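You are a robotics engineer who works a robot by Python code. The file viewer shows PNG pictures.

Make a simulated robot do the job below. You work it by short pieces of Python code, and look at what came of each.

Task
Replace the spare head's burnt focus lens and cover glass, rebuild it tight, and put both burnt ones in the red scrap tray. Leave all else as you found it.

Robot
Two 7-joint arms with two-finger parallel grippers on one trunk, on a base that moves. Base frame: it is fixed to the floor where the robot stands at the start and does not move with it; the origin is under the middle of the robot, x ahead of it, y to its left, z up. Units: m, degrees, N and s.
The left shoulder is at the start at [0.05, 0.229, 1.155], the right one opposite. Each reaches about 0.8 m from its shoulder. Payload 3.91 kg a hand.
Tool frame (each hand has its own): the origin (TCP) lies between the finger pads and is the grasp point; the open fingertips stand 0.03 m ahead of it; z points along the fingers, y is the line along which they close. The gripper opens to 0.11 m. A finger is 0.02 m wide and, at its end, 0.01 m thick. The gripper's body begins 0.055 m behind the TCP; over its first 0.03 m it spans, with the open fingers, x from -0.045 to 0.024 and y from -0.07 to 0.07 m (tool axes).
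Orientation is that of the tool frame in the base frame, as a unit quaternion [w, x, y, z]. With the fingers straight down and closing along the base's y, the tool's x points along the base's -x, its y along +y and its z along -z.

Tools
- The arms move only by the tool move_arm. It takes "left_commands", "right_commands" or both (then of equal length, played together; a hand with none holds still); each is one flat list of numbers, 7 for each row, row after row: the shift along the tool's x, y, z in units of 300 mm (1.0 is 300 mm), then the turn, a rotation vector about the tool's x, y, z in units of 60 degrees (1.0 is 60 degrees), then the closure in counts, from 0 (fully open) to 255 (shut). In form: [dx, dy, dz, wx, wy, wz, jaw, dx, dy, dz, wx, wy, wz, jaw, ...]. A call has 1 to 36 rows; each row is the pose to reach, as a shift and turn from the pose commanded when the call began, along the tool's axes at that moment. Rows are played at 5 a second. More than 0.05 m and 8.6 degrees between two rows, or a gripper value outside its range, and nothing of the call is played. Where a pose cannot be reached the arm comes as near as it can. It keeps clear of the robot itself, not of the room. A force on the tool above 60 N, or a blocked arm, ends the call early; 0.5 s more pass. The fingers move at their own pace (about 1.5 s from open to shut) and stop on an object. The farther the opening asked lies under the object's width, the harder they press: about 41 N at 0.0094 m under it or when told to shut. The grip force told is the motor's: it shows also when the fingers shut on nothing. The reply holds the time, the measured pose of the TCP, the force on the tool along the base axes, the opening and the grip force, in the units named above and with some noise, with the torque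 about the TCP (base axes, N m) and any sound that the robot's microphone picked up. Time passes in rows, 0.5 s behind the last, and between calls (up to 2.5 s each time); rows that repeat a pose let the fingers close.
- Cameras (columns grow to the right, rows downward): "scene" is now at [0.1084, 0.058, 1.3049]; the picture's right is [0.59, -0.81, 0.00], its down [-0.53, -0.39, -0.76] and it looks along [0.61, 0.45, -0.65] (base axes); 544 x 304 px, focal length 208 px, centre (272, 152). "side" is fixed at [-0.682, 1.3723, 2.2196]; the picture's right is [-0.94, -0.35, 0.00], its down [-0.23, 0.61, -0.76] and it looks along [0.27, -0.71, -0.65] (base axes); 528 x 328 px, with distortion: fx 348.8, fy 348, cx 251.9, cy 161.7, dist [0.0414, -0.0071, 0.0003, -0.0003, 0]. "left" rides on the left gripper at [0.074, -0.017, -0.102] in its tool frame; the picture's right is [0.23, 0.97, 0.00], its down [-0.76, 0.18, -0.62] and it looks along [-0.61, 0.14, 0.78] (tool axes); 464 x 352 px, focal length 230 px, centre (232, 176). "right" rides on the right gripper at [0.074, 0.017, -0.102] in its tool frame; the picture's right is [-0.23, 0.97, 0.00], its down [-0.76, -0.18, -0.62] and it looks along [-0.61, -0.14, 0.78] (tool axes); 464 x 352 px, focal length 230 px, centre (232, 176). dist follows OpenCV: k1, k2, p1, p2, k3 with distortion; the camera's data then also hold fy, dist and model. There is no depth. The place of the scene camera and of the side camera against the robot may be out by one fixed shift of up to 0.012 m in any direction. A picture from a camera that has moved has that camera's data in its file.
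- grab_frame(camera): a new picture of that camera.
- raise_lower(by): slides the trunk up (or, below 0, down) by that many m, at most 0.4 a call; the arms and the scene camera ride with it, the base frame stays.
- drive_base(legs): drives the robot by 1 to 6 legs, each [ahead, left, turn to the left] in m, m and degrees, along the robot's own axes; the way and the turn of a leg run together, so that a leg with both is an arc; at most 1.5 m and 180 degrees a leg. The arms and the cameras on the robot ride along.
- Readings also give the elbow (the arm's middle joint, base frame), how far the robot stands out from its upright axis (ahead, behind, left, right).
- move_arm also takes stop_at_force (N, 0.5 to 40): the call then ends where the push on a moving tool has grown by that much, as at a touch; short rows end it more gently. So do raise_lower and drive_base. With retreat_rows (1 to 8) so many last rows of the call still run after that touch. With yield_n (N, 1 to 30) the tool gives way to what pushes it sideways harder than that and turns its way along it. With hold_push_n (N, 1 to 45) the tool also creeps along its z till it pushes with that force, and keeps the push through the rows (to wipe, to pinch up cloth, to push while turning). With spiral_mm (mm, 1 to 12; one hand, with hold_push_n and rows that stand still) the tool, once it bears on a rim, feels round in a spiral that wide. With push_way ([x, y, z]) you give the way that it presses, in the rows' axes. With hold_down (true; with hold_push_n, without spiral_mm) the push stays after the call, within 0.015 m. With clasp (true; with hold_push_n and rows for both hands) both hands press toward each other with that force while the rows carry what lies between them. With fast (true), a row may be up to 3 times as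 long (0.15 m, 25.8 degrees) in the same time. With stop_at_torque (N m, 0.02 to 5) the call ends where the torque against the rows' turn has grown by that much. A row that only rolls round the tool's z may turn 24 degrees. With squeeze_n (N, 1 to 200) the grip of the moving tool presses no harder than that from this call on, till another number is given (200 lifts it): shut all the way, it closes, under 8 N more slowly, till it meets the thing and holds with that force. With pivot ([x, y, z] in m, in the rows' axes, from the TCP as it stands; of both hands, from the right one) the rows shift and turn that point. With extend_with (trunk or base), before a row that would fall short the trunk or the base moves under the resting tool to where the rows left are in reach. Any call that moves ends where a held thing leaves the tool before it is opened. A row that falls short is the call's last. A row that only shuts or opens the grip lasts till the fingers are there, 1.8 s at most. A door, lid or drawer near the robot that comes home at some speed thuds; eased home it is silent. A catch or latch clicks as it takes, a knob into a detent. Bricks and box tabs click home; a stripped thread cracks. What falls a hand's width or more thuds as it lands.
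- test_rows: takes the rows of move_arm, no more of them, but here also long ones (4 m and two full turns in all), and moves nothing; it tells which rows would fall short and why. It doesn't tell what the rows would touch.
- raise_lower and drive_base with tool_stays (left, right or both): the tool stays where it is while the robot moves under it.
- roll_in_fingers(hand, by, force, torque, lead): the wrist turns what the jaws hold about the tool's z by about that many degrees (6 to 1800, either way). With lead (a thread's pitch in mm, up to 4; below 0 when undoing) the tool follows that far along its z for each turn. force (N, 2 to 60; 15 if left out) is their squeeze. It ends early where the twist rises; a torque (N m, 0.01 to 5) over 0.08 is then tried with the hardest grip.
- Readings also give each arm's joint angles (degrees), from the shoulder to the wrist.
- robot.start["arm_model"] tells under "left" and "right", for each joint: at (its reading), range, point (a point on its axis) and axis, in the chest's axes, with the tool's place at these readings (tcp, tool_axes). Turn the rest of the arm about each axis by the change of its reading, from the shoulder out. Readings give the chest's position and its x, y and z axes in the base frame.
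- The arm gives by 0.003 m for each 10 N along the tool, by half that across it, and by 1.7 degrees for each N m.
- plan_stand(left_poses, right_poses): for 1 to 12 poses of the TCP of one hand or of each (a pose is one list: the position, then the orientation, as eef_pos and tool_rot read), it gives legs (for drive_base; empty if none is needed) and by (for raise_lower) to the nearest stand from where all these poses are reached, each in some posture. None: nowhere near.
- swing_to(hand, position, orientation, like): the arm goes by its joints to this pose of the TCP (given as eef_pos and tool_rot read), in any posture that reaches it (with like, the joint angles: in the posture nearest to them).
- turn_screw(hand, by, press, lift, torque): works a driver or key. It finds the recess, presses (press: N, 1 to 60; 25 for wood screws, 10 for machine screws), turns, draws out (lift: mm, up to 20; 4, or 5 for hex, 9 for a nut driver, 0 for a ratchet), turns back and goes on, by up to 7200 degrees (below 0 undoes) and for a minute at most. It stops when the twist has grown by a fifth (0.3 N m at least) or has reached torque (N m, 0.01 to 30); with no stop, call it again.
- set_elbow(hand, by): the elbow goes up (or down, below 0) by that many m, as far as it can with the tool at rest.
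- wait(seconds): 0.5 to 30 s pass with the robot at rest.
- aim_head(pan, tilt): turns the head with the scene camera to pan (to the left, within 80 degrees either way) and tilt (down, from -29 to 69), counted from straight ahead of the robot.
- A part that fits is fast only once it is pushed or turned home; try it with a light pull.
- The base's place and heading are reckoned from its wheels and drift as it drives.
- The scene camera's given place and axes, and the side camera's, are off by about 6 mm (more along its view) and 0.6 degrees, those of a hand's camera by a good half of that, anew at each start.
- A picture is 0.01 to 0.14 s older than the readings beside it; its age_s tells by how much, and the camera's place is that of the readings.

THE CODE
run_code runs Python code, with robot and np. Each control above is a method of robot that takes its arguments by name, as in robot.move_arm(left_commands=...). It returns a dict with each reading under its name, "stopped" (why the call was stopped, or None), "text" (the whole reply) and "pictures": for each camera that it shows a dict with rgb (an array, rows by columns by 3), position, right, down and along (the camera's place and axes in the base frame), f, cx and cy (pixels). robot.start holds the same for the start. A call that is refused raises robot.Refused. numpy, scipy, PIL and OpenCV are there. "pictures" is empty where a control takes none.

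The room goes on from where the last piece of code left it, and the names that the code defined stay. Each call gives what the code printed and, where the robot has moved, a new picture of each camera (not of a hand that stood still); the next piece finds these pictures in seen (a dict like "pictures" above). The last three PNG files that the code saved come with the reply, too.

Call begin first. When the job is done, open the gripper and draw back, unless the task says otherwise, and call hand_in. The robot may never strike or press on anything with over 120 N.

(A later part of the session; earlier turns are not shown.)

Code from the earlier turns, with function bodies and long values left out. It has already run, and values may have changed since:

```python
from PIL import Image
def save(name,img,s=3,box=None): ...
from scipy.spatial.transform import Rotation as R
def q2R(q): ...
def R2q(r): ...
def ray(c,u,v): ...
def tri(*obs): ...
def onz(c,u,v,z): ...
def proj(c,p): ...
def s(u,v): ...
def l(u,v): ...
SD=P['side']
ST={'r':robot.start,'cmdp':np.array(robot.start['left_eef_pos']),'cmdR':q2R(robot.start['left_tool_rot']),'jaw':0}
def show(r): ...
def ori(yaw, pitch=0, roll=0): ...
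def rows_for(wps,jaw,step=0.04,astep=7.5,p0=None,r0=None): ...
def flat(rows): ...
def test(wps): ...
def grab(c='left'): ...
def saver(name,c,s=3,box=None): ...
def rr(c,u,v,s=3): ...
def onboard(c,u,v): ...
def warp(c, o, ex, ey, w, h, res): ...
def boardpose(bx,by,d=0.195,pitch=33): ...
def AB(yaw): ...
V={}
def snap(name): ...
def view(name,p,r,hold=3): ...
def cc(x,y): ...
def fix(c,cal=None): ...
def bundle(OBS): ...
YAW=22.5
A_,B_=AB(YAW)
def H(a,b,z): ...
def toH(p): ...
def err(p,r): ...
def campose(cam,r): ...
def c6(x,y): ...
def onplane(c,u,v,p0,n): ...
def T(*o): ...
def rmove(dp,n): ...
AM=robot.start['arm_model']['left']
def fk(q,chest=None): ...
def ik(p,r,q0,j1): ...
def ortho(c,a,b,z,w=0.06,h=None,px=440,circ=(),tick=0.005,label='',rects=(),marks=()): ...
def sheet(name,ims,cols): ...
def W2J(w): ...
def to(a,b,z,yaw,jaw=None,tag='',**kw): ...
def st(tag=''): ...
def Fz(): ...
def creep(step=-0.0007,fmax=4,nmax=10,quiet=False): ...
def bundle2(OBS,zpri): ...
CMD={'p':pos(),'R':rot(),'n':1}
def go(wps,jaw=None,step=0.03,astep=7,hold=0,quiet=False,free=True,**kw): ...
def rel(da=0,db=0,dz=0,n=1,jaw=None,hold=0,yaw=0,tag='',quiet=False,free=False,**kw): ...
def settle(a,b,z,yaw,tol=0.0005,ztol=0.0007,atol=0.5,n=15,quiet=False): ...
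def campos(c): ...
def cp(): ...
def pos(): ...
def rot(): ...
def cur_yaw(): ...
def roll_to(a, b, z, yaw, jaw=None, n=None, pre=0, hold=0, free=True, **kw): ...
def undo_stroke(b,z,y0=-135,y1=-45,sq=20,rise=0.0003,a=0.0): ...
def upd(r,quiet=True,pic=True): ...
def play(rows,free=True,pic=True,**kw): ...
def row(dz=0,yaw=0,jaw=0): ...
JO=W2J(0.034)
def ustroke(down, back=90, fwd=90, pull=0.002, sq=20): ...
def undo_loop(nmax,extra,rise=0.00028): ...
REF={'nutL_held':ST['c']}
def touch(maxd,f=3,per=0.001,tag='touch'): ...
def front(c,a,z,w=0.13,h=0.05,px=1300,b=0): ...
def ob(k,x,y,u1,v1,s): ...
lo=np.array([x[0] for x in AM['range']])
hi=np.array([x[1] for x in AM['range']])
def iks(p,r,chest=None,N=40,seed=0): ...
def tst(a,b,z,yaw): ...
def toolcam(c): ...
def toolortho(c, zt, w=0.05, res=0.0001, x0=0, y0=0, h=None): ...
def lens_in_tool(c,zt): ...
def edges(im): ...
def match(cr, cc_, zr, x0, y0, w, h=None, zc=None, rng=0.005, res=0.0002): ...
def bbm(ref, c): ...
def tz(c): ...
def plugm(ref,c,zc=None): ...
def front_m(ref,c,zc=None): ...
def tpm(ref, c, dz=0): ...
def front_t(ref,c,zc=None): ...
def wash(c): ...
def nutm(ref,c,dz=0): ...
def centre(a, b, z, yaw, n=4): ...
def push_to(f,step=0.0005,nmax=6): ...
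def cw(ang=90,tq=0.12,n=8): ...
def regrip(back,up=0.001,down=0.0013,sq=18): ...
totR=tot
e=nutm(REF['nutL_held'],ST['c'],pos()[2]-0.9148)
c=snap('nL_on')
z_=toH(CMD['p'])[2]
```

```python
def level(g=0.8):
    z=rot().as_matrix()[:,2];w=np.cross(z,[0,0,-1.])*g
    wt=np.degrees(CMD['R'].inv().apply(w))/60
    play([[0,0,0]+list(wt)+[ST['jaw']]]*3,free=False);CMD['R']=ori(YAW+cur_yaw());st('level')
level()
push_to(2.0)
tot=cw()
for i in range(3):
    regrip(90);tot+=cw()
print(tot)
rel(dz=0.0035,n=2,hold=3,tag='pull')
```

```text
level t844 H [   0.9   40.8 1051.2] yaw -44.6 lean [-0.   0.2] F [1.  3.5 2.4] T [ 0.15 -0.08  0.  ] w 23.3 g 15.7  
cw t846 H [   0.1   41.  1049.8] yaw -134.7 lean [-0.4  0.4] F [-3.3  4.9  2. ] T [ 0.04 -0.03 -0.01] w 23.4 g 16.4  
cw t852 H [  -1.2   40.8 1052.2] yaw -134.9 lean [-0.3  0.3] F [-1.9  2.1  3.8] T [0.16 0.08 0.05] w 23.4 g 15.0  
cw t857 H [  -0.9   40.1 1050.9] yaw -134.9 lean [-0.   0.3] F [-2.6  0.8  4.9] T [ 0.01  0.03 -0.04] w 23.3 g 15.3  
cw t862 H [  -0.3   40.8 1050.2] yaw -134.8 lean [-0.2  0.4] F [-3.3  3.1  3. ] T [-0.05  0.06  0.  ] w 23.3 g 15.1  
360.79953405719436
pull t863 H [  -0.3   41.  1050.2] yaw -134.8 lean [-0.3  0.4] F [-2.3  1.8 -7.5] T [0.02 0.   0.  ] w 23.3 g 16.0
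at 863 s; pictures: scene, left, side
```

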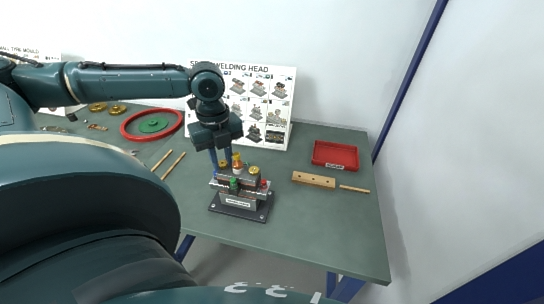

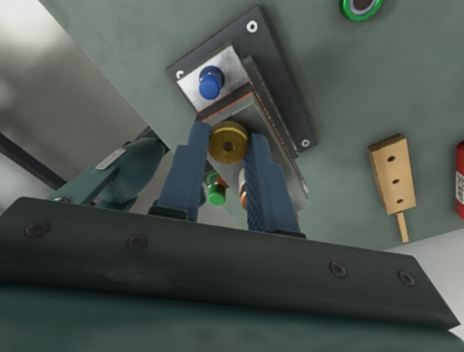

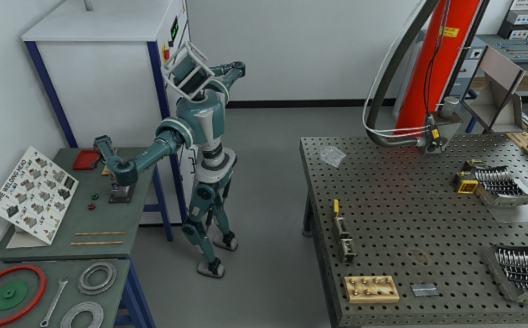

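```python
rel(da=-0.0006,db=0.0007,dz=-0.003,hold=1)
for i in range(14):
    regrip(90,up=0.0,down=0.0002);a_=cw(tq=0.1);tot+=a_
    if ST['r']['stopped']: break
print(tot);totL=tot
saver('a.png',ST['c'],6,(140,60,330,220))
```

```text
t864 H [  -0.3   40.9 1050.2] yaw -134.8 lean [-0.3  0.4] F [-2.3  0.6  1.5] T [0.02 0.14 0.03] w 23.3 g 15.3  
cw t869 H [  -0.5   41.6 1051.3] yaw -135.0 lean [-0.1  0.1] F [3.1 1.  0.2] T [-0.04  0.01  0.03] w 23.3 g 15.8  
cw t874 H [   0.7   40.9 1051.4] yaw -135.0 lean [0.  0.5] F [1.2 3.9 1.6] T [ 0.05 -0.01  0.06] w 23.3 g 14.6  
cw t880 H [  -0.3   40.7 1050.1] yaw -134.8 lean [-0.2  0.3] F [-1.   2.1  0.7] T [0.1  0.01 0.04] w 23.3 g 15.2  
cw t886 H [  -0.5   40.9 1048.1] yaw -134.8 lean [-0.2  0.2] F [-2.2 -1.1 -2.4] T [-0.05  0.01 -0.01] w 23.3 g 15.2  
cw t891 H [  -0.5   40.9 1050.7] yaw -135.0 lean [-0.1  0.3] F [-0.5  0.1  3.7] T [0.   0.   0.02] w 23.3 g 15.1  
cw t897 H [   0.2   41.4 1050.4] yaw -135.1 lean [-0.2  0.3] F [-0.5  2.8  3.2] T [ 0.03 -0.02  0.01] w 23.3 g 15.4  
cw t903 H [  -0.3   41.8 1049.7] yaw -135.0 lean [-0.1  0.1] F [-2.9  0.9  3. ] T [ 0.02 -0.03  0.01] w 23.3 g 15.3  
cw t908 H [   0.6   41.7 1048.5] yaw -134.9 lean [-0.1  0.4] F [2.7 2.8 0.5] T [0.02 0.03 0.02] w 23.3 g 15.3  
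cw t913 H [   0.    40.4 1048.6] yaw -134.9 lean [-0.3  0.1] F [0.3 3.  1.3] T [ 0.08 -0.05  0.05] w 23.3 g 15.5  
cw t919 H [  -0.3   41.9 1048.6] yaw -134.7 lean [0.1 0.4] F [0.3 1.5 2.3] T [ 0.01 -0.03  0.01] w 23.3 g 15.4  
cw t927 H [  -0.1   41.  1048. ] yaw -134.8 lean [-0.5  0.1] F [-1.5  2.7 -2.5] T [ 0.03 -0.04 -0.02] w 23.3 g 15.0  
cw t932 H [   0.3   41.5 1049.5] yaw -85.9 lean [-0.1  0.2] F [ 0.4  0.3 -0.5] T [-0.01 -0.03 -0.07] w 23.3 g 15.3 stopped in row 5 (left hand): the torque grew by the amount asked; the commanded pose is now the measured one 
1394.330662805828
at 933 s; pictures: scene, left, side, a.png
```

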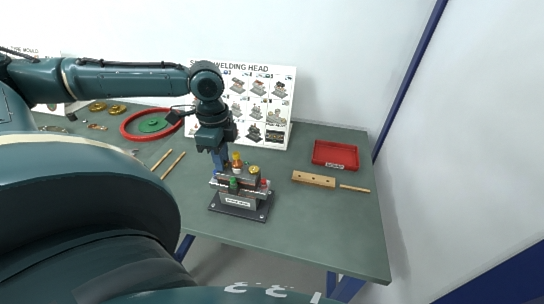

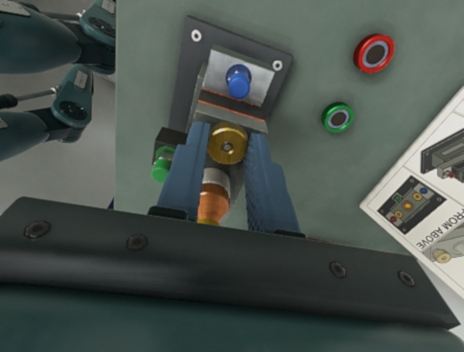

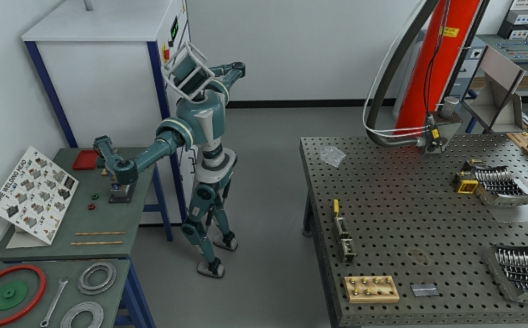

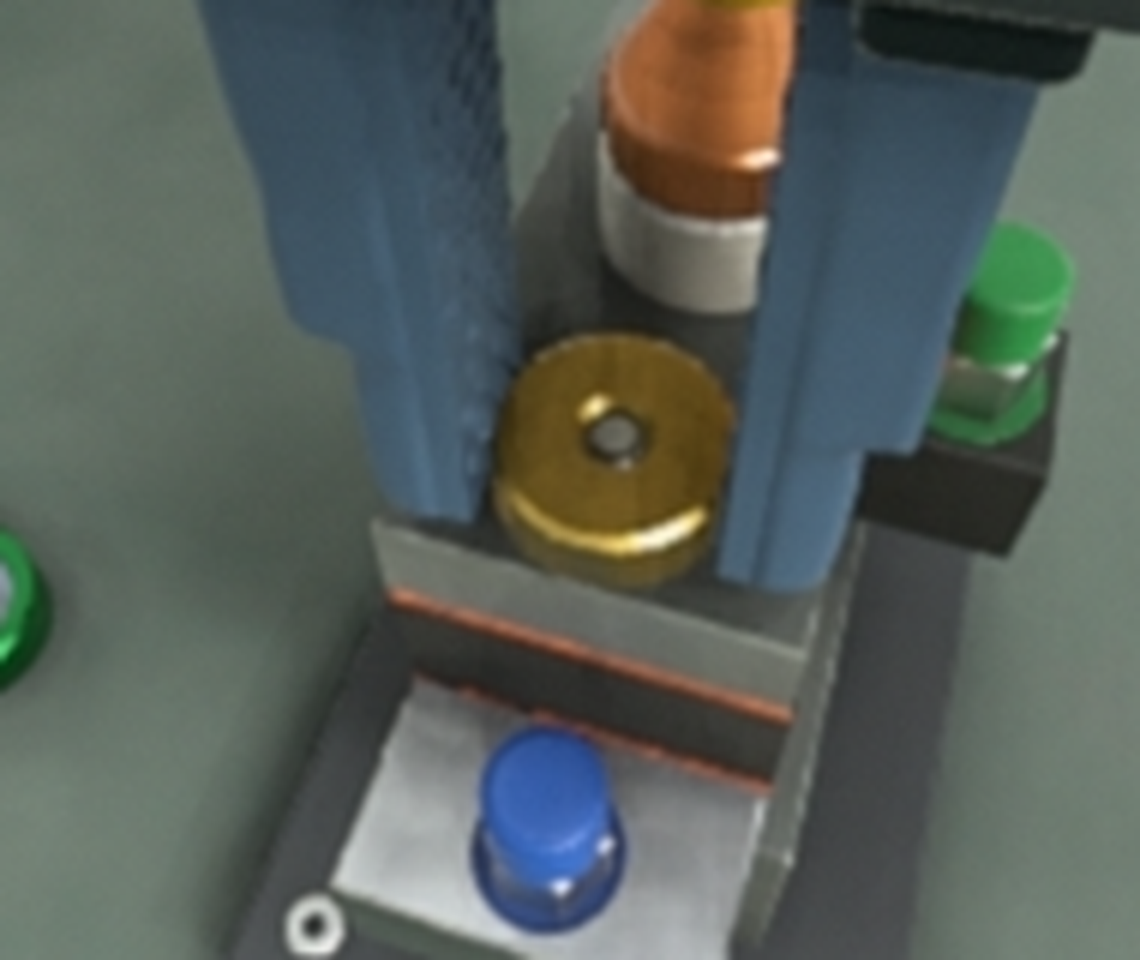

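```python
def Tz(): return ST['r']['left_ft_torque'][2]
def snug(tmax,step=3,ymin=-137,nmax=30):
    y0=cur_yaw();out=[]
    for i in range(nmax):
        if cur_yaw()-step<ymin: break
        rel(yaw=-step,quiet=True);out.append((round(y0-cur_yaw(),1),Tz()))
        if Tz()>tmax: break
    print(out);st();return y0-cur_yaw()
rel(jaw=255,hold=2,squeeze_n=30)
totL+=snug(0.14);print(totL)
```

```text
t934 H [   0.3   41.5 1049.5] yaw -85.9 lean [-0.1  0.2] F [0.2 0.2 2.4] T [-0.03  0.04  0.  ] w 23.3 g 23.6  
[(np.float64(2.6), 0.09), (np.float64(5.7), 0.12), (np.float64(8.7), 0.09), (np.float64(11.8), 0.03), (np.float64(14.7), 0.07), (np.float64(17.9), 0.13), (np.float64(20.6), 0.1), (np.float64(23.5), 0.12), (np.float64(27.0), 0.07), (np.float64(29.5), 0.06), (np.float64(32.9), 0.09), (np.float64(35.7), 0.03), (np.float64(38.7), 0.08), (np.float64(41.7), 0.11), (np.float64(44.7), 0.08), (np.float64(47.7), 0.09), (np.float64(50.6), 0.1)]
 t943 H [  -0.3   41.8 1049.4] yaw -136.5 lean [0.  0.1] F [0.3 0.6 3. ] T [-0.   -0.01  0.1 ] w 23.3 g 23.6  
1444.9290135187262
at 943 s; pictures: scene, left, side
```

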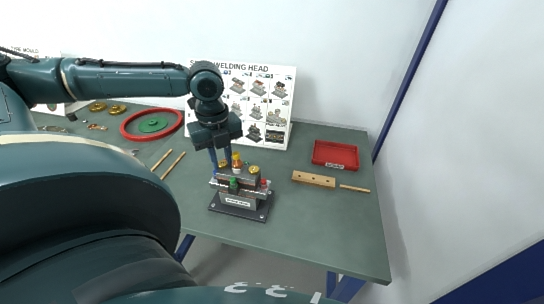

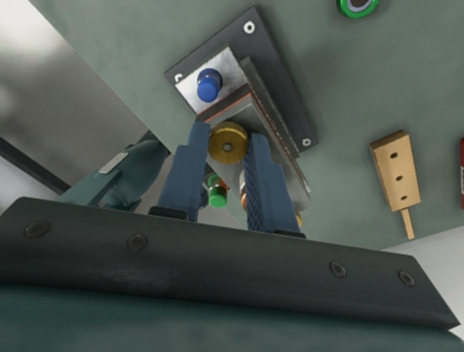

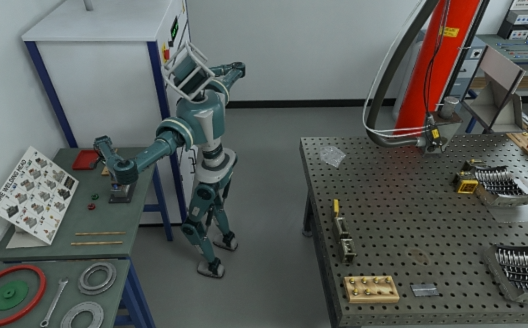

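```python
def goto_nut(b,z=1.0475,a=0.0):
    rel(jaw=JO,hold=1,quiet=True);rel(yaw=-90-cur_yaw(),n=3,free=True,quiet=True)
    p=toH(CMD['p'])
    to(p[0],p[1],1.125,-90,step=0.02)
    to(a,b,1.125,-90);to(a,b,1.075,-45,step=0.015)
    centre(a,b,z+0.012,-45,n=3)
    to(a,b,z,-45,step=0.004,hold=1,stop_at_force=4)
    rel(jaw=255,hold=2,squeeze_n=30,tag='grip')
goto_nut(-0.0422)
totR+=snug(0.16,step=6);print(totR)
```

```text
t946 H [   0.2   41.2 1127.4] yaw -89.9 lean [-0.   0.1] F [-0.8  0.1  0.2] T [-0.04  0.01 -0.01] w 34.4 g 0.1  
 t947 H [  -1.   -43.8 1125.2] yaw -90.0 lean [-0.1  0.1] F [0.8 0.3 0.9] T [0.01 0.04 0.03] w 34.4 g 0.1  
 t949 H [  -0.   -41.5 1075.1] yaw -45.1 lean [-0.2  0.1] F [-0.3 -0.7 -0.8] T [-0.03 -0.03 -0.04] w 34.4 g 0.1  
mean err mm [-0.15  1.82] [0.12 0.3 ]
 t951 H [   0.8  -43.1 1058.4] yaw -45.2 lean [-0.1  0.1] F [-0.2  0.2  0.7] T [ 0.01 -0.01 -0.01] w 34.4 g 0.0  
 t952 H [   0.8  -42.4 1047.2] yaw -45.2 lean [-0.2 -0. ] F [ 0.4 -0.3  0. ] T [-0.   -0.01 -0.01] w 34.4 g 0.0  
grip t953 H [   0.9  -42.3 1047.2] yaw -45.2 lean [-0.2 -0. ] F [2.1 0.9 0.5] T [ 0.02  0.02 -0.01] w 23.2 g 26.1  
[(np.float64(5.6), 0.08), (np.float64(11.9), 0.05), (np.float64(17.7), 0.05), (np.float64(24.0), 0.07), (np.float64(29.8), 0.07), (np.float64(36.0), 0.09), (np.float64(41.7), 0.04), (np.float64(47.9), 0.06), (np.float64(53.8), 0.1), (np.float64(59.8), 0.09), (np.float64(65.8), 0.08), (np.float64(72.0), 0.1), (np.float64(77.8), 0.08), (np.float64(83.9), 0.08), (np.float64(90.0), 0.09)]
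 t961 H [  -1.3  -43.  1046.1] yaw -135.2 lean [0.  0.2] F [-1.7  2.1  0.8] T [ 0.01 -0.    0.09] w 23.2 g 25.9  
1353.0542148813236
at 961 s; pictures: scene, left, side
```

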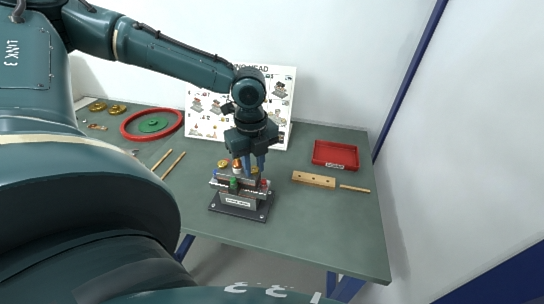

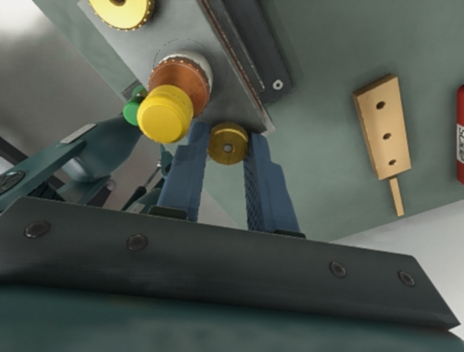

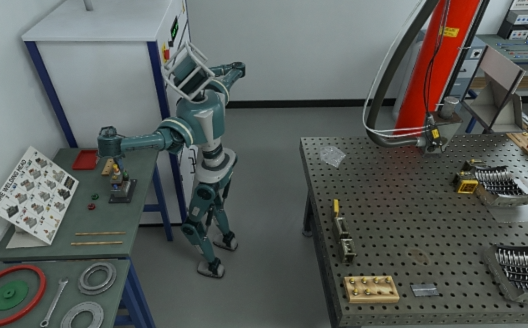

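```python
def snug(tmax,step=3,ymin=-137,nmax=31):
    y0=cur_yaw();out=[]
    for i in range(nmax):
        if cur_yaw()-step<ymin: break
        rel(yaw=-step,quiet=True);out.append('%.0f:%.2f'%(y0-cur_yaw(),Tz()))
        if Tz()>tmax: break
    print(' '.join(out));st();return y0-cur_yaw()
regrip(90,up=0.0,down=0.0,sq=30)
totR+=snug(0.17);print(totR)
```

```text
3:0.08 6:0.10 9:0.09 12:0.08 15:0.04 18:0.06 21:0.07 24:0.08 27:0.10 30:0.08 33:0.08 36:0.12 39:0.08 42:0.08 45:0.06 48:0.12 51:0.09 54:0.04 57:0.11 60:0.09 63:0.08 66:0.09 69:0.11 72:0.11 75:0.07 78:0.15 81:0.14 84:0.12 87:0.09 89:0.16
 t980 H [  -0.6  -42.5 1047.1] yaw -134.6 lean [-0.4 -0. ] F [-4.5  1.1  0.2] T [-0.06  0.02  0.16] w 23.2 g 24.1  
1442.5136264939267
at 980 s; pictures: scene, side
```

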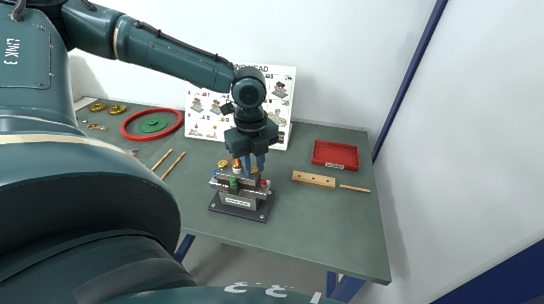

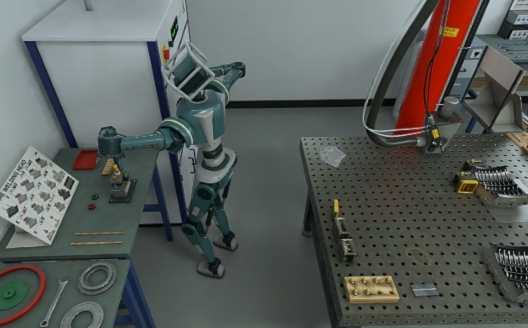

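```python
regrip(80,up=0.0,down=0.0,sq=200)
totR+=snug(0.22,step=2,nmax=20);print(totR)
```

```text
2:0.12 4:0.13 6:0.14 8:0.11 10:0.11 11:0.13 14:0.12 15:0.13 18:0.14 19:0.10 22:0.12 24:0.15 26:0.14 27:0.13 29:0.13 31:0.15 34:0.15 35:0.16 37:0.18 39:0.13
 t992 H [  -0.2  -42.6 1047.7] yaw -94.6 lean [ 0.  -0.3] F [-0.4 -1.5  0. ] T [-0.01 -0.01  0.13] w 23.7 g 41.1  
1481.961465522339
at 992 s; pictures: scene, left, side
```

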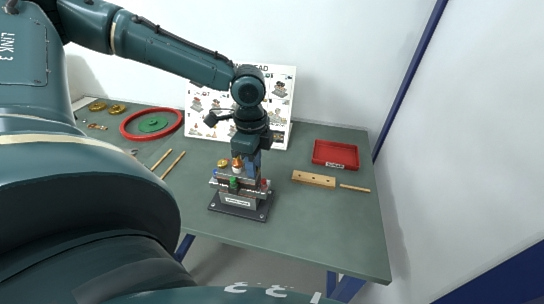

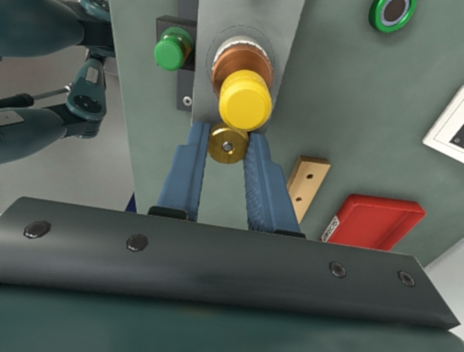

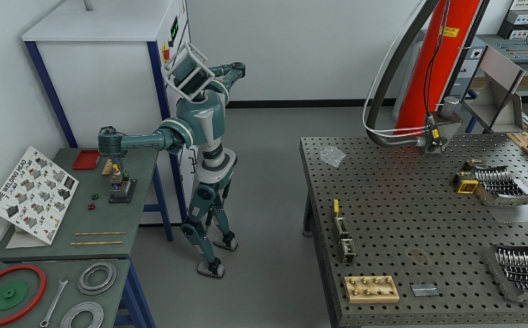

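```python
out=[]
y0=cur_yaw()
for i in range(6):
    rel(yaw=1,hold=1,quiet=True);out.append('%.1f:%.2f'%(cur_yaw()-y0,Tz()))
print(out);totR-=cur_yaw()-y0
c=snap('nR_t1')
sheet('a.png',[ortho(c_,0,-0.042,1.027,0.04,px=500,circ=(0.0125,0.003)) for c_ in [V['preR'],c]],2)
```

```text
['0.2:-0.08', '1.1:-0.11', '2.4:-0.12', '3.3:-0.08', '4.3:-0.11', '5.3:-0.08']
at 995 s; pictures: scene, left, side, a.png
```

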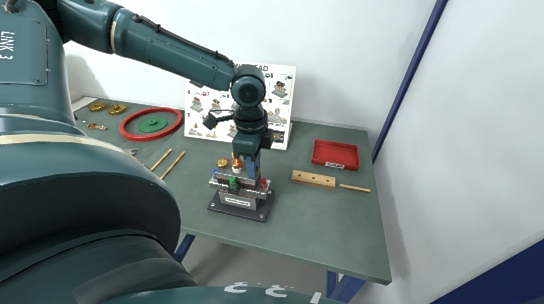

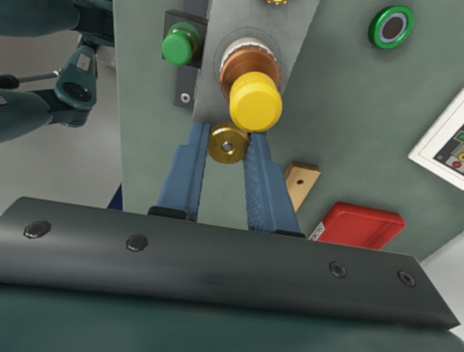

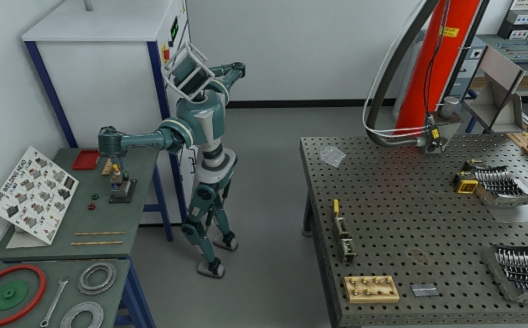

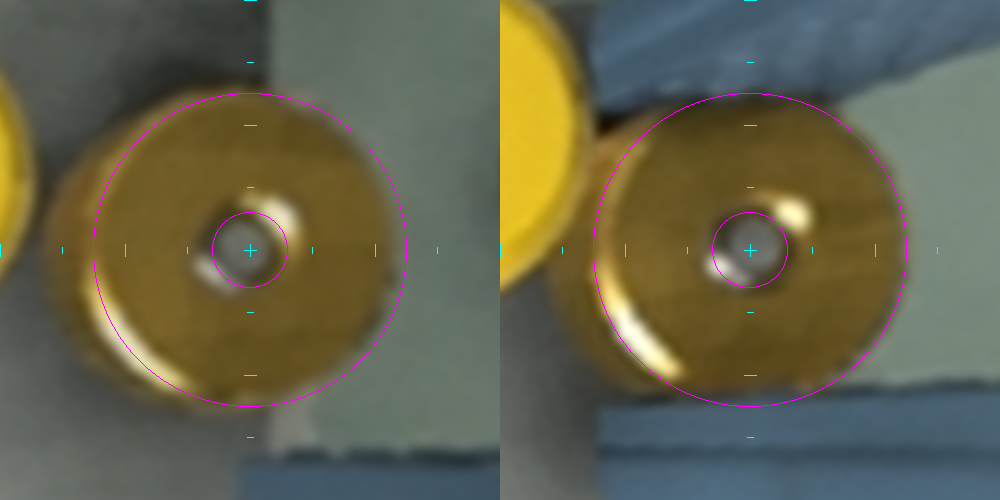

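```python
totR+=snug(0.24,step=3,nmax=6);print(totR)
goto_nut(0.0418)
rel(jaw=255,hold=1,squeeze_n=200,quiet=True)
totL+=snug(0.2,step=4);print(totL)
```

```text
2:0.16 5:0.14 9:0.13 11:0.10 14:0.13 17:0.11
 t998 H [  -0.6  -42.9 1048.1] yaw -106.7 lean [0. 0.] F [0.4 0.4 3.6] T [-0.02  0.02  0.11] w 23.7 g 41.1  
1494.006350376924
 t1002 H [  -1.2  -42.8 1125.7] yaw -89.8 lean [-0.  0.] F [-0.6  0.2 -0.1] T [-0.01  0.   -0.03] w 33.4 g 0.1  
 t1003 H [   1.2   42.5 1124.8] yaw -89.9 lean [ 0.  -0.2] F [ 0.7 -0.2  0.3] T [-0.02  0.02  0.  ] w 33.4 g 0.0  
 t1004 H [  -0.2   41.4 1073.8] yaw -45.0 lean [-0.1  0. ] F [-0.1  0.4  0. ] T [-0.01  0.03 -0.01] w 33.4 g 0.0  
mean err mm [-0.96 -0.97] [0.37 0.29]
 t1006 H [  -0.3   41.7 1059.2] yaw -45.2 lean [-0.  -0.1] F [-0.4 -0.1 -0.1] T [-0.05 -0.05 -0.03] w 33.4 g 0.0  
 t1007 H [  -0.2   41.9 1046.2] yaw -45.2 lean [-0. -0.] F [ 0.1 -0.   0. ] T [-0.03  0.02  0.03] w 33.4 g 0.0  
grip t1009 H [   0.2   42.3 1046.3] yaw -45.2 lean [0. 0.] F [ 0.7  0.  -0.1] T [-0.   -0.03  0.03] w 23.6 g 26.7  
4:0.07 8:0.10 12:0.11 16:0.13 20:0.11 24:0.11 28:0.12 32:0.09 36:0.14 40:0.09 44:0.13 48:0.12 52:0.13 55:0.12 59:0.12 64:0.12 67:0.22
 t1019 H [   0.7   42.1 1046.1] yaw -112.4 lean [-0.4 -0.4] F [-1.2 -4.7 -2. ] T [-0.05  0.04  0.22] w 23.3 g 40.7  
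1512.1235911230463
at 1019 s; pictures: scene, left, side
```

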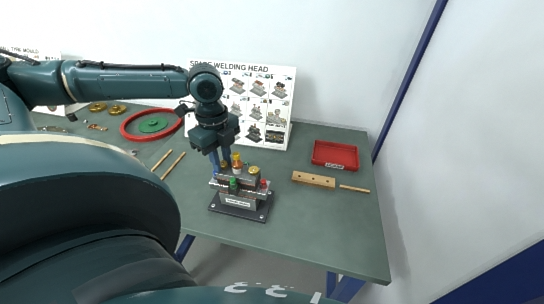

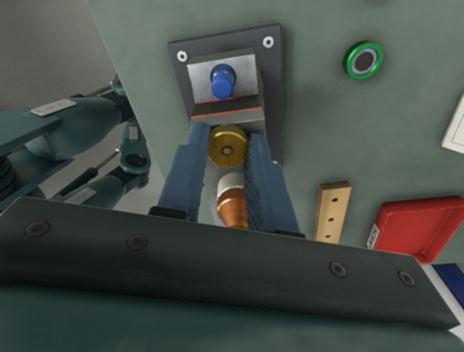

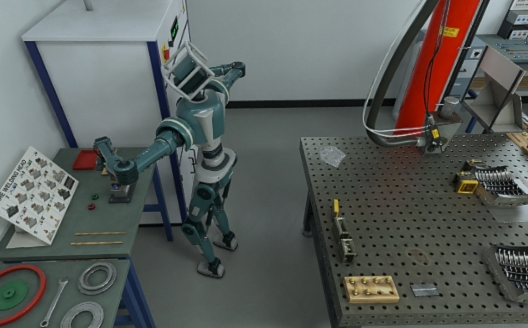

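```python
totL+=snug(0.33,step=1,nmax=8);print(totL)
```

```text
1:0.36
 t1020 H [  -0.8   42.3 1046.4] yaw -113.3 lean [-0.1  0.1] F [-1.5 -1.5 -2.1] T [-0.04  0.05  0.36] w 23.3 g 40.1  
1513.043332846972
at 1020 s; pictures: scene, side
```

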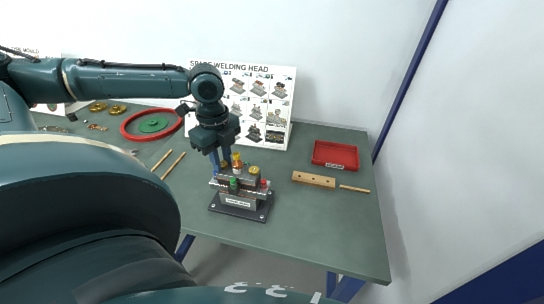

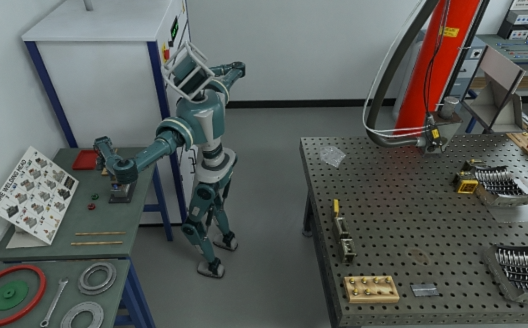

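```python
goto_nut(-0.0424)
rel(jaw=255,hold=1,squeeze_n=200,quiet=True)
totR+=snug(0.21,step=2,nmax=40);print(totR)
if Tz()>0.21 and Tz()<0.32: totR+=snug(0.32,step=1,nmax=6);print(totR)
```

```text
t1023 H [   2.1   42.1 1125.5] yaw -90.1 lean [ 0. -0.] F [-0.1  0.4  0.8] T [ 0.03 -0.   -0.03] w 34.1 g 0.2  
 t1024 H [   2.2  -40.3 1124. ] yaw -90.1 lean [-0.   0.1] F [-0.1 -0.1 -0.2] T [ 0.02 -0.02  0.03] w 34.1 g 0.1  
 t1026 H [  -0.5  -41.2 1072.8] yaw -45.1 lean [-0.2  0.1] F [ 1.1  0.1 -0.5] T [-0.02  0.01  0.02] w 34.1 g 0.0  
mean err mm [-0.51 -0.12] [0.23 0.54]
 t1028 H [   0.2  -41.7 1059.6] yaw -45.3 lean [-0.1  0.1] F [ 0.2 -0.2  0.4] T [-0.01  0.01  0.  ] w 34.1 g 0.1  
 t1029 H [  -0.3  -44.  1045.4] yaw -45.4 lean [-0.2  0.1] F [-0.3  0.  -0.7] T [0.   0.05 0.  ] w 34.1 g 0.2  
grip t1031 H [   1.4  -42.5 1046. ] yaw -45.1 lean [ 0.3 -0.1] F [ 2.8  0.4 -0.3] T [0.04 0.02 0.05] w 23.7 g 24.8  
2:0.14 3:0.14 6:0.13 8:0.13 9:0.14 12:0.14 13:0.11 16:0.15 17:0.14 20:0.18 22:0.15 23:0.40
 t1037 H [   0.2  -43.2 1045.9] yaw -68.0 lean [ 0.  -0.4] F [-3.3 -1.4 -3.1] T [-0.03  0.04  0.4 ] w 23.7 g 40.1  
1516.9532157140357
at 1037 s; pictures: scene, left, side
```

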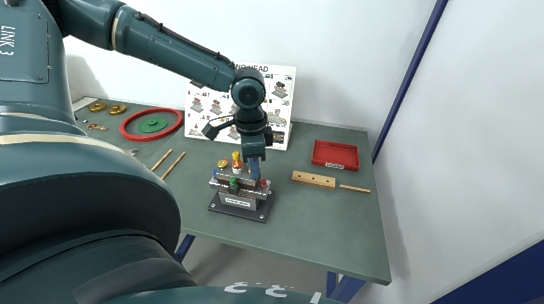

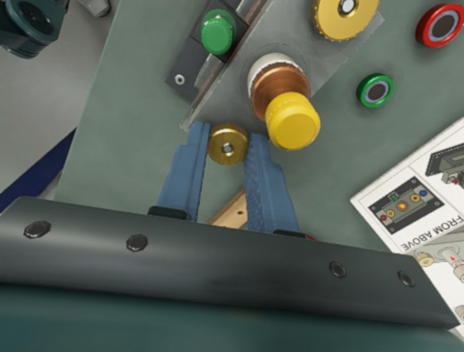

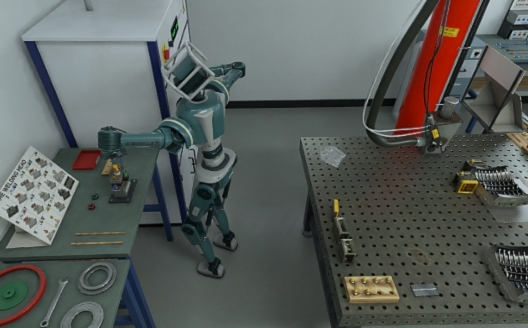

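```python
goto_nut(0.0418)
rel(jaw=255,hold=1,squeeze_n=200,quiet=True)
totL+=snug(0.3,step=1,nmax=12);print(totL)
rel(jaw=JO,hold=1);rel(yaw=-90-cur_yaw(),n=3,free=True,quiet=True)
to(0,0.042,1.125,-90,step=0.02)
```

```text
t1040 H [  -1.2  -42.5 1125.6] yaw -89.9 lean [ 0.2 -0.2] F [ 0.8  0.5 -1.1] T [-0.01  0.01  0.02] w 33.6 g 0.1  
 t1042 H [  -3.4   42.6 1125.1] yaw -90.0 lean [ 0.2 -0.4] F [ 0.3 -0.1 -0.3] T [ 0.04 -0.04 -0.01] w 33.6 g 0.1  
 t1043 H [   0.4   42.5 1075.6] yaw -44.9 lean [-0.1  0.3] F [1.5 0.8 0.3] T [-0.01  0.02  0.01] w 33.6 g 0.0  
mean err mm [1.01 0.07] [0.46 0.5 ]
 t1045 H [  -0.5   42.8 1060.6] yaw -45.1 lean [-0.1  0.2] F [ 0.5  0.1 -0.6] T [-0.01 -0.03 -0.01] w 33.6 g 0.1  
 t1046 H [   1.2   41.6 1048.2] yaw -45.0 lean [-0.2  0.2] F [ 0.5 -0.9 -0.7] T [-0.02 -0.02 -0.02] w 33.6 g 0.0  
grip t1047 H [   1.2   41.8 1048.2] yaw -45.0 lean [-0.2  0.2] F [-0.8 -0.1  0.5] T [-0.02  0.01  0.  ] w 23.6 g 27.9  
1:0.12 2:0.06 3:0.12 3:0.14 5:0.15 5:0.16 7:0.24 7:0.30 8:0.33
 t1052 H [   0.1   42.  1048.2] yaw -53.3 lean [ 0.2 -0.3] F [ 0.9 -2.4  2.7] T [-0.04 -0.01  0.33] w 23.2 g 39.9  
1521.343849039548
 t1052 H [  -0.    42.6 1046.8] yaw -53.9 lean [ 0.1 -0. ] F [-0.2 -0.1 -0.1] T [ 0.02 -0.01 -0.02] w 34.3 g 0.0  
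 t1055 H [  -1.7   43.4 1125.6] yaw -90.1 lean [0.  0.1] F [-0.2 -0.8  0.6] T [ 0.    0.06 -0.01] w 34.3 g 0.1
at 1055 s; pictures: scene, left, side
```

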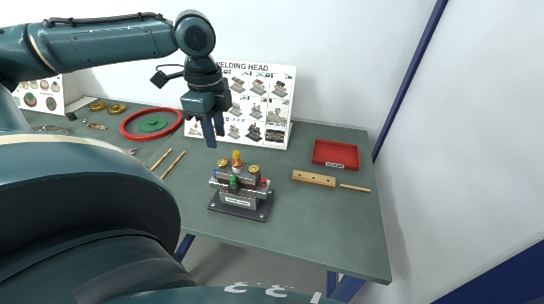

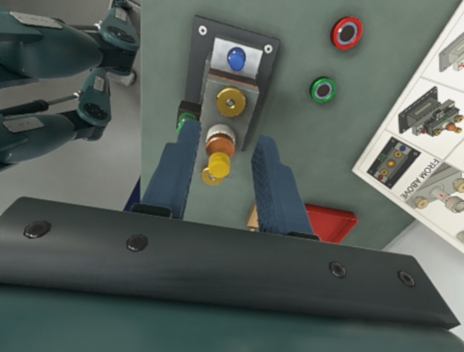

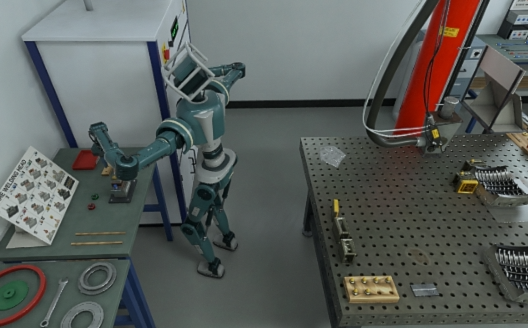

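```python
t1,t2=fix(V['tray1']),fix(V['tray2'])
for nm,a,b in [('FL',(738,540),(670,562)),('FR',(1043,512),(1018,524)),('BL',(712,390),(652,390))]:
    print(nm,T(rr(t1,*a),rr(t2,*b)),(toH(onz(*rr(t2,*b),0.905))*1000).round(0))
print((toH(onz(*rr(t2,965,413),0.905))*1000).round(0),(toH(onz(*rr(t2,676,589),0.88))*1000).round(0))
s_=seen['scene']
for uv in [(314,140),(358,146),(358,168),(311,161)]: print((toH(onz(s_,*uv,0.905))*1000).round(0))
ortho(V['tray2'],0.26,-0.23,0.905,0.3,0.24,px=900,tick=0.01).save('a.png')
print(ST['r']['chest position'],toH(ST['r']['right_eef_pos']))
```

```text
FL (array([ 208. , -181.4,  909.2]), [0.0002, 0.0002]) [ 211. -181.  905.]
FR (array([ 217.3, -343.4,  898.8]), [0.0013, 0.0013]) [ 214. -339.  905.]
BL (array([ 310.3, -181.6,  916.5]), [0.0004, 0.0004]) [ 324. -182.  905.]
[ 288. -341.  905.] [ 214. -184.  880.]
[ 325. -169.  905.]
[ 326. -330.  905.]
[ 207. -322.  905.]
[ 204. -169.  905.]
[0.0645, 0.0272, 1.2397] [-0.33351728 -0.64170683  1.0605    ]
at 1055 s; pictures: a.png
```

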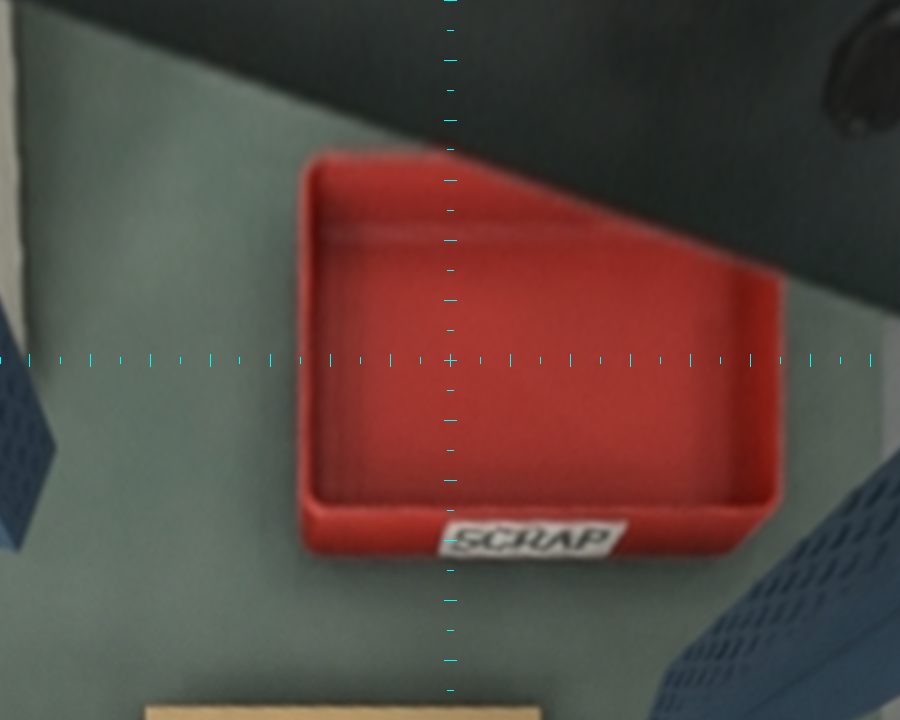

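```python
print('weld table edge',[toH(onz(SD,*uv,0.85)).round(2) for uv in [(300,138),(335,328)]])
to(0.11,0.10,1.125,-80,jaw=W2J(0.046))
r=upd(robot.drive_base(legs=[[0,0,-25]],tool_stays='left'));st();print(r['robot x, y, heading'],r['left_joint angles'],toH(r['right_eef_pos']).round(3))
CMD['p']=pos();CMD['R']=rot();CMD['n']=1
```

```text
weld table edge [array([-1.01, -0.49,  0.85]), array([-0.97,  0.74,  0.85])]
 t1056 H [ 109.3  102.2 1123.1] yaw -79.9 lean [-0.  0.] F [-0.8 -0.  -0.7] T [-0.02 -0.01  0.01] w 46.6 g 0.2  
 t1062 H [ 106.3  108.9 1122.1] yaw -79.4 lean [ 0.1 -0.3] F [ 0.   0.1 -0.3] T [ 0.02 -0.03  0.03] w 46.6 g 0.1  
[0.0647, 0.0282, -24.3] [-66.7, 58.9, 93.3, 106.2, 84.7, -115.3, -48.8] [-0.536 -0.65   1.06 ]
at 1062 s; pictures: scene, right, left, side
```

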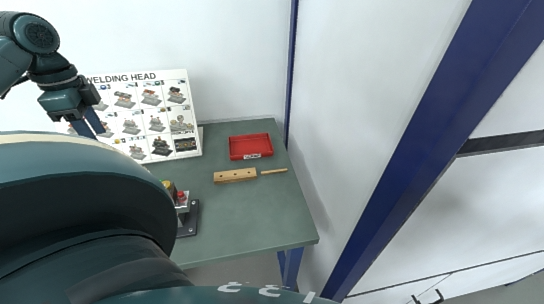

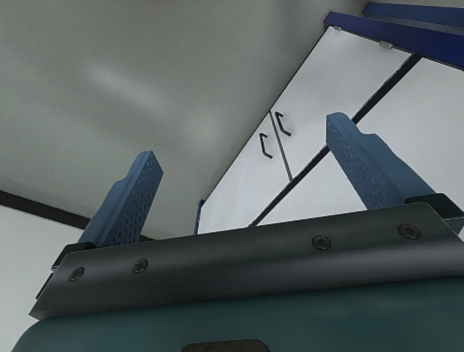

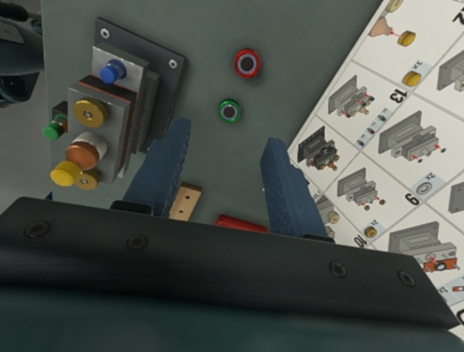

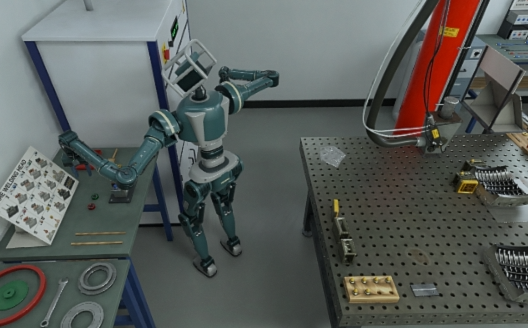

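```python
def fk(q,chest=None):
    chest=np.array(ST['r']['chest position']) if chest is None else chest
    C=np.array(ST['r']['chest axes']).T
    Rm=np.eye(3);t=np.zeros(3);el=None
    for i in range(7):
        ax=np.array(AM['axis'][i]);p=np.array(AM['point'][i])
        if i==3: el=C@(Rm@p+t)+chest
        Ri=R.from_rotvec(ax/np.linalg.norm(ax)*np.radians(q[i]-AM['at'][i])).as_matrix()
        t=t+Rm@(p-Ri@p);Rm=Rm@Ri
    return C@(Rm@np.array(AM['tcp'])+t)+chest,R.from_matrix(C@Rm@np.array(AM['tool_axes']).T),el
print(fk(ST['r']['left_joint angles'])[0],pos(),toH(ST['r']['left_elbow']))
for dzc in (0,-0.08):
  ch=np.array(ST['r']['chest position'])+[0,0,dzc]
  for nm,p in [('R',H(0.132,0.109,0.915)),('G',H(0.135,0.04,0.915)),('T1',H(0.265,-0.27,0.918)),('T2',H(0.265,-0.22,0.918))]:
    sol=[q for q in iks(p,ori(YAW-90),ch,N=25) if q[5]<0 and q[0]<10]
    print(dzc,nm,len(sol))
    for q in sorted(sol,key=lambda q:-np.minimum(q-lo,hi-q).min())[:2]: print('   ',q.round(0),np.minimum(q-lo,hi-q).min().round(0),toH(fk(q,ch)[2]).round(3))
```

```text
[0.46991028 0.5020724  1.12383454] [0.47139911 0.50273157 1.12212218] [-0.13813569  0.22770382  1.1816    ]
0 R 4
    [-45.  51.  52.  96.  64. -92. -68.] 21.0 [-0.153  0.205  1.103]
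    [ -44.  130.  -52.   96. -151.  -25. -136.] 13.0 [0.024 0.012 1.369]
0 G 6
    [ -7. 113. -49. 101. 116. -34. -56.] 34.0 [-0.021  0.125  1.347]
    [-30.  49.  42. 101.  56. -99. -60.] 16.0 [-0.132  0.173  1.067]
0 T1 0
0 T2 0
-0.08 R 5
    [ -40.   51.   63.  101.   63. -109.  -69.] 6.0 [-0.141  0.197  1.017]
    [-61.  57.  68. 101.  75. -96. -64.] 5.0 [-0.144  0.225  1.079]
-0.08 G 5
    [ -8. 129. -50. 105. 138. -35. -71.] 18.0 [-0.043  0.087  1.343]
    [-49.  61.  57. 105.  73. -99. -52.] 16.0 [-0.112  0.206  1.065]
-0.08 T1 0
-0.08 T2 1
    [-62. 140.  11.  62. 146. -57. -55.] 4.0 [ 0.044 -0.081  1.256]
at 1062 s; pictures: none, as the robot has not moved
```

```python
def best(p,r,dzc,flt=lambda q:q[5]<0 and q[0]<10,N=30):
    ch=np.array(ST['r']['chest position'])+[0,0,dzc]
    sol=[q for q in iks(p,r,ch,N=N) if flt(q)]
    for q in sorted(sol,key=lambda q:-np.minimum(q-lo,hi-q).min())[:2]: print('   ',q.round(0),np.minimum(q-lo,hi-q).min().round(0),toH(fk(q,ch)[2]).round(3))
for dzc in (-0.08,-0.13):
  for pitch in (0,12):
    for nm,p in [('T1',H(0.26,-0.275,0.918)),('T2',H(0.26,-0.225,0.918))]:
        print(dzc,pitch,nm);best(p,ori(YAW-20,pitch),dzc)
print('other');best(H(0.26,-0.275,0.918),ori(YAW-90),0,lambda q:q[5]<0)
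```

```text
-0.08 0 T1
-0.08 0 T2
    [-61. 142.   7.  63. 150. -56.  14.] 5.0 [ 0.04  -0.09   1.263]
    [-61. 143.   6.  63. 152. -55.  13.] 4.0 [ 0.04  -0.093  1.264]
-0.08 12 T1
    [-64. 134.  30.  71. 116. -51.  38.] 2.0 [ 0.049 -0.059  1.242]
-0.08 12 T2
    [-54. 139.   5.  77. 137. -39.  25.] 8.0 [ 0.033 -0.065  1.286]
    [-54. 146.  -4.  77. 153. -35.  16.] 1.0 [ 0.025 -0.095  1.298]
-0.13 0 T1
-0.13 0 T2
    [-55. 139.  13.  64. 142. -63.  18.] 8.0 [ 0.036 -0.067  1.23 ]
-0.13 12 T1
-0.13 12 T2
    [-52. 125.  27.  78. 112. -57.  36.] 14.0 [ 0.038 -0.001  1.212]
    [-46. 146.  -5.  78. 152. -40.  16.] 1.0 [ 0.012 -0.082  1.274]
other
    [ 78.  47. -96.  49.  93. -74. -41.] 41.0 [ 0.055 -0.072  1.192]
    [ 62.  44. -59.  49.  68. -85. -43.] 30.0 [ 0.042 -0.07   1.141]
at 1062 s; pictures: none, as the robot has not moved
```

```python
def pick_lens(a,b):
    to(a,b,1.0,-90,jaw=W2J(0.046),step=0.02,hold=1);print(ST['r']['left_joint angles'],toH(ST['r']['left_elbow']).round(3))
    to(a,b,0.945,-90,step=0.015,hold=1)
    e=lens_in_tool(ST['c'],0.022+pos()[2]-0.915);print(e)
    assert 20<e[2]<26 and abs(e[0])<9 and abs(e[1])<9
    rel(da=e[1]/1000,db=e[0]/1000,dz=-0.01,n=3,hold=1);print(lens_in_tool(ST['c'],0.022+pos()[2]-0.915))
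    r=rel(dz=0.915-toH(CMD['p'])[2],n=6,hold=1,stop_at_force=3);print(lens_in_tool(ST['c'],0.022))
    assert not r['stopped']
    rel(jaw=255,hold=2,squeeze_n=14,tag='grip')
    rel(dz=0.03,n=4,free=True);print(lens_in_tool(ST['c'],0.022))
pick_lens(0.1318,0.109)
to(0.135,0.10,1.03,-90,step=0.02);print(ST['r']['left_joint angles'],toH(ST['r']['left_elbow']).round(3))
```

```text
t1064 H [ 130.7  108.1 1000.2] yaw -90.0 lean [-0.1  0.1] F [-0.3  1.1  0.6] T [0.   0.03 0.01] w 46.6 g 0.0  
[-54.3, 55.0, 66.9, 101.4, 72.0, -100.8, -64.2] [-0.145  0.22   1.14 ]
 t1066 H [132.8 108.4 944.8] yaw -89.8 lean [-0.1  0.1] F [0.3 0.3 0.2] T [-0.02 -0.    0.  ] w 46.6 g 0.1  
[ 9.29 -5.06 22.73]
Traceback (most recent call last):
  File "code105", line 12, in <module>
    pick_lens(0.1318,0.109)
    ~~~~~~~~~^^^^^^^^^^^^^^
  File "code105", line 6, in pick_lens
    assert 20<e[2]<26 and abs(e[0])<9 and abs(e[1])<9
           ^^^^^^^^^^^^^^^^^^^^^^^^^^^^^^^^^^^^^^^^^^
AssertionError
at 1066 s; pictures: scene, left, side
```

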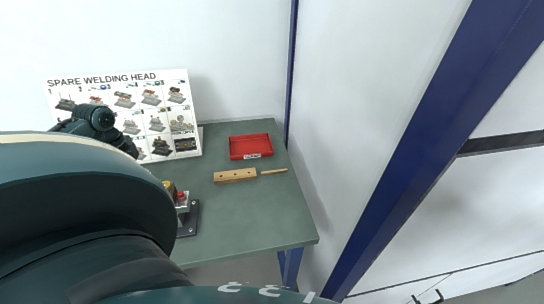

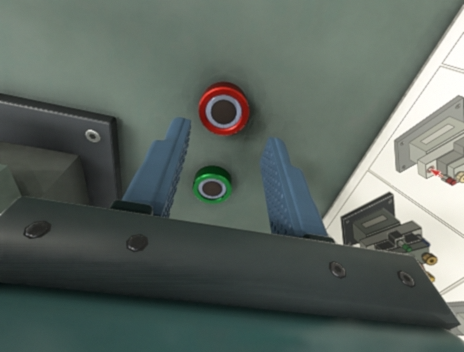

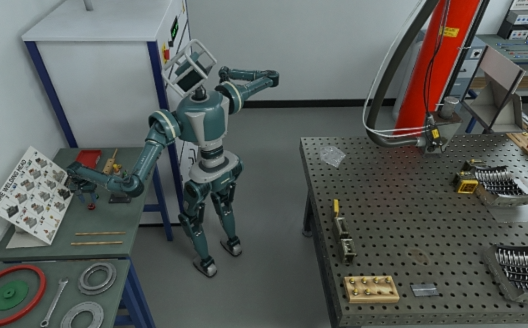

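```python
to(0.125,0.118,1.06,-90,step=0.02,hold=1);c=snap('reg1')
def blob(c,a,b,z,w=0.04):
    im=np.array(Image.fromarray(warp(fix(c),H(a,b,z),-B_,A_,w+1e-9,w+1e-9,0.0002)));return im
ortho(c,0.06,0.06,0.893,0.26,0.24,px=1300,tick=0.01,marks=[(0.0422,0.072,0.005),(-0.0422,0.072,0.005),(0.1318,0.109,0.0175),(0.1355,0.0402,0.0175)]).save('a.png')
```

```text
t1067 H [ 124.7  121.3 1062. ] yaw -90.0 lean [-0.   0.1] F [-0.3 -0.9 -0.7] T [0.04 0.   0.  ] w 46.6 g 0.0
at 1067 s; pictures: scene, left, side, a.png
```

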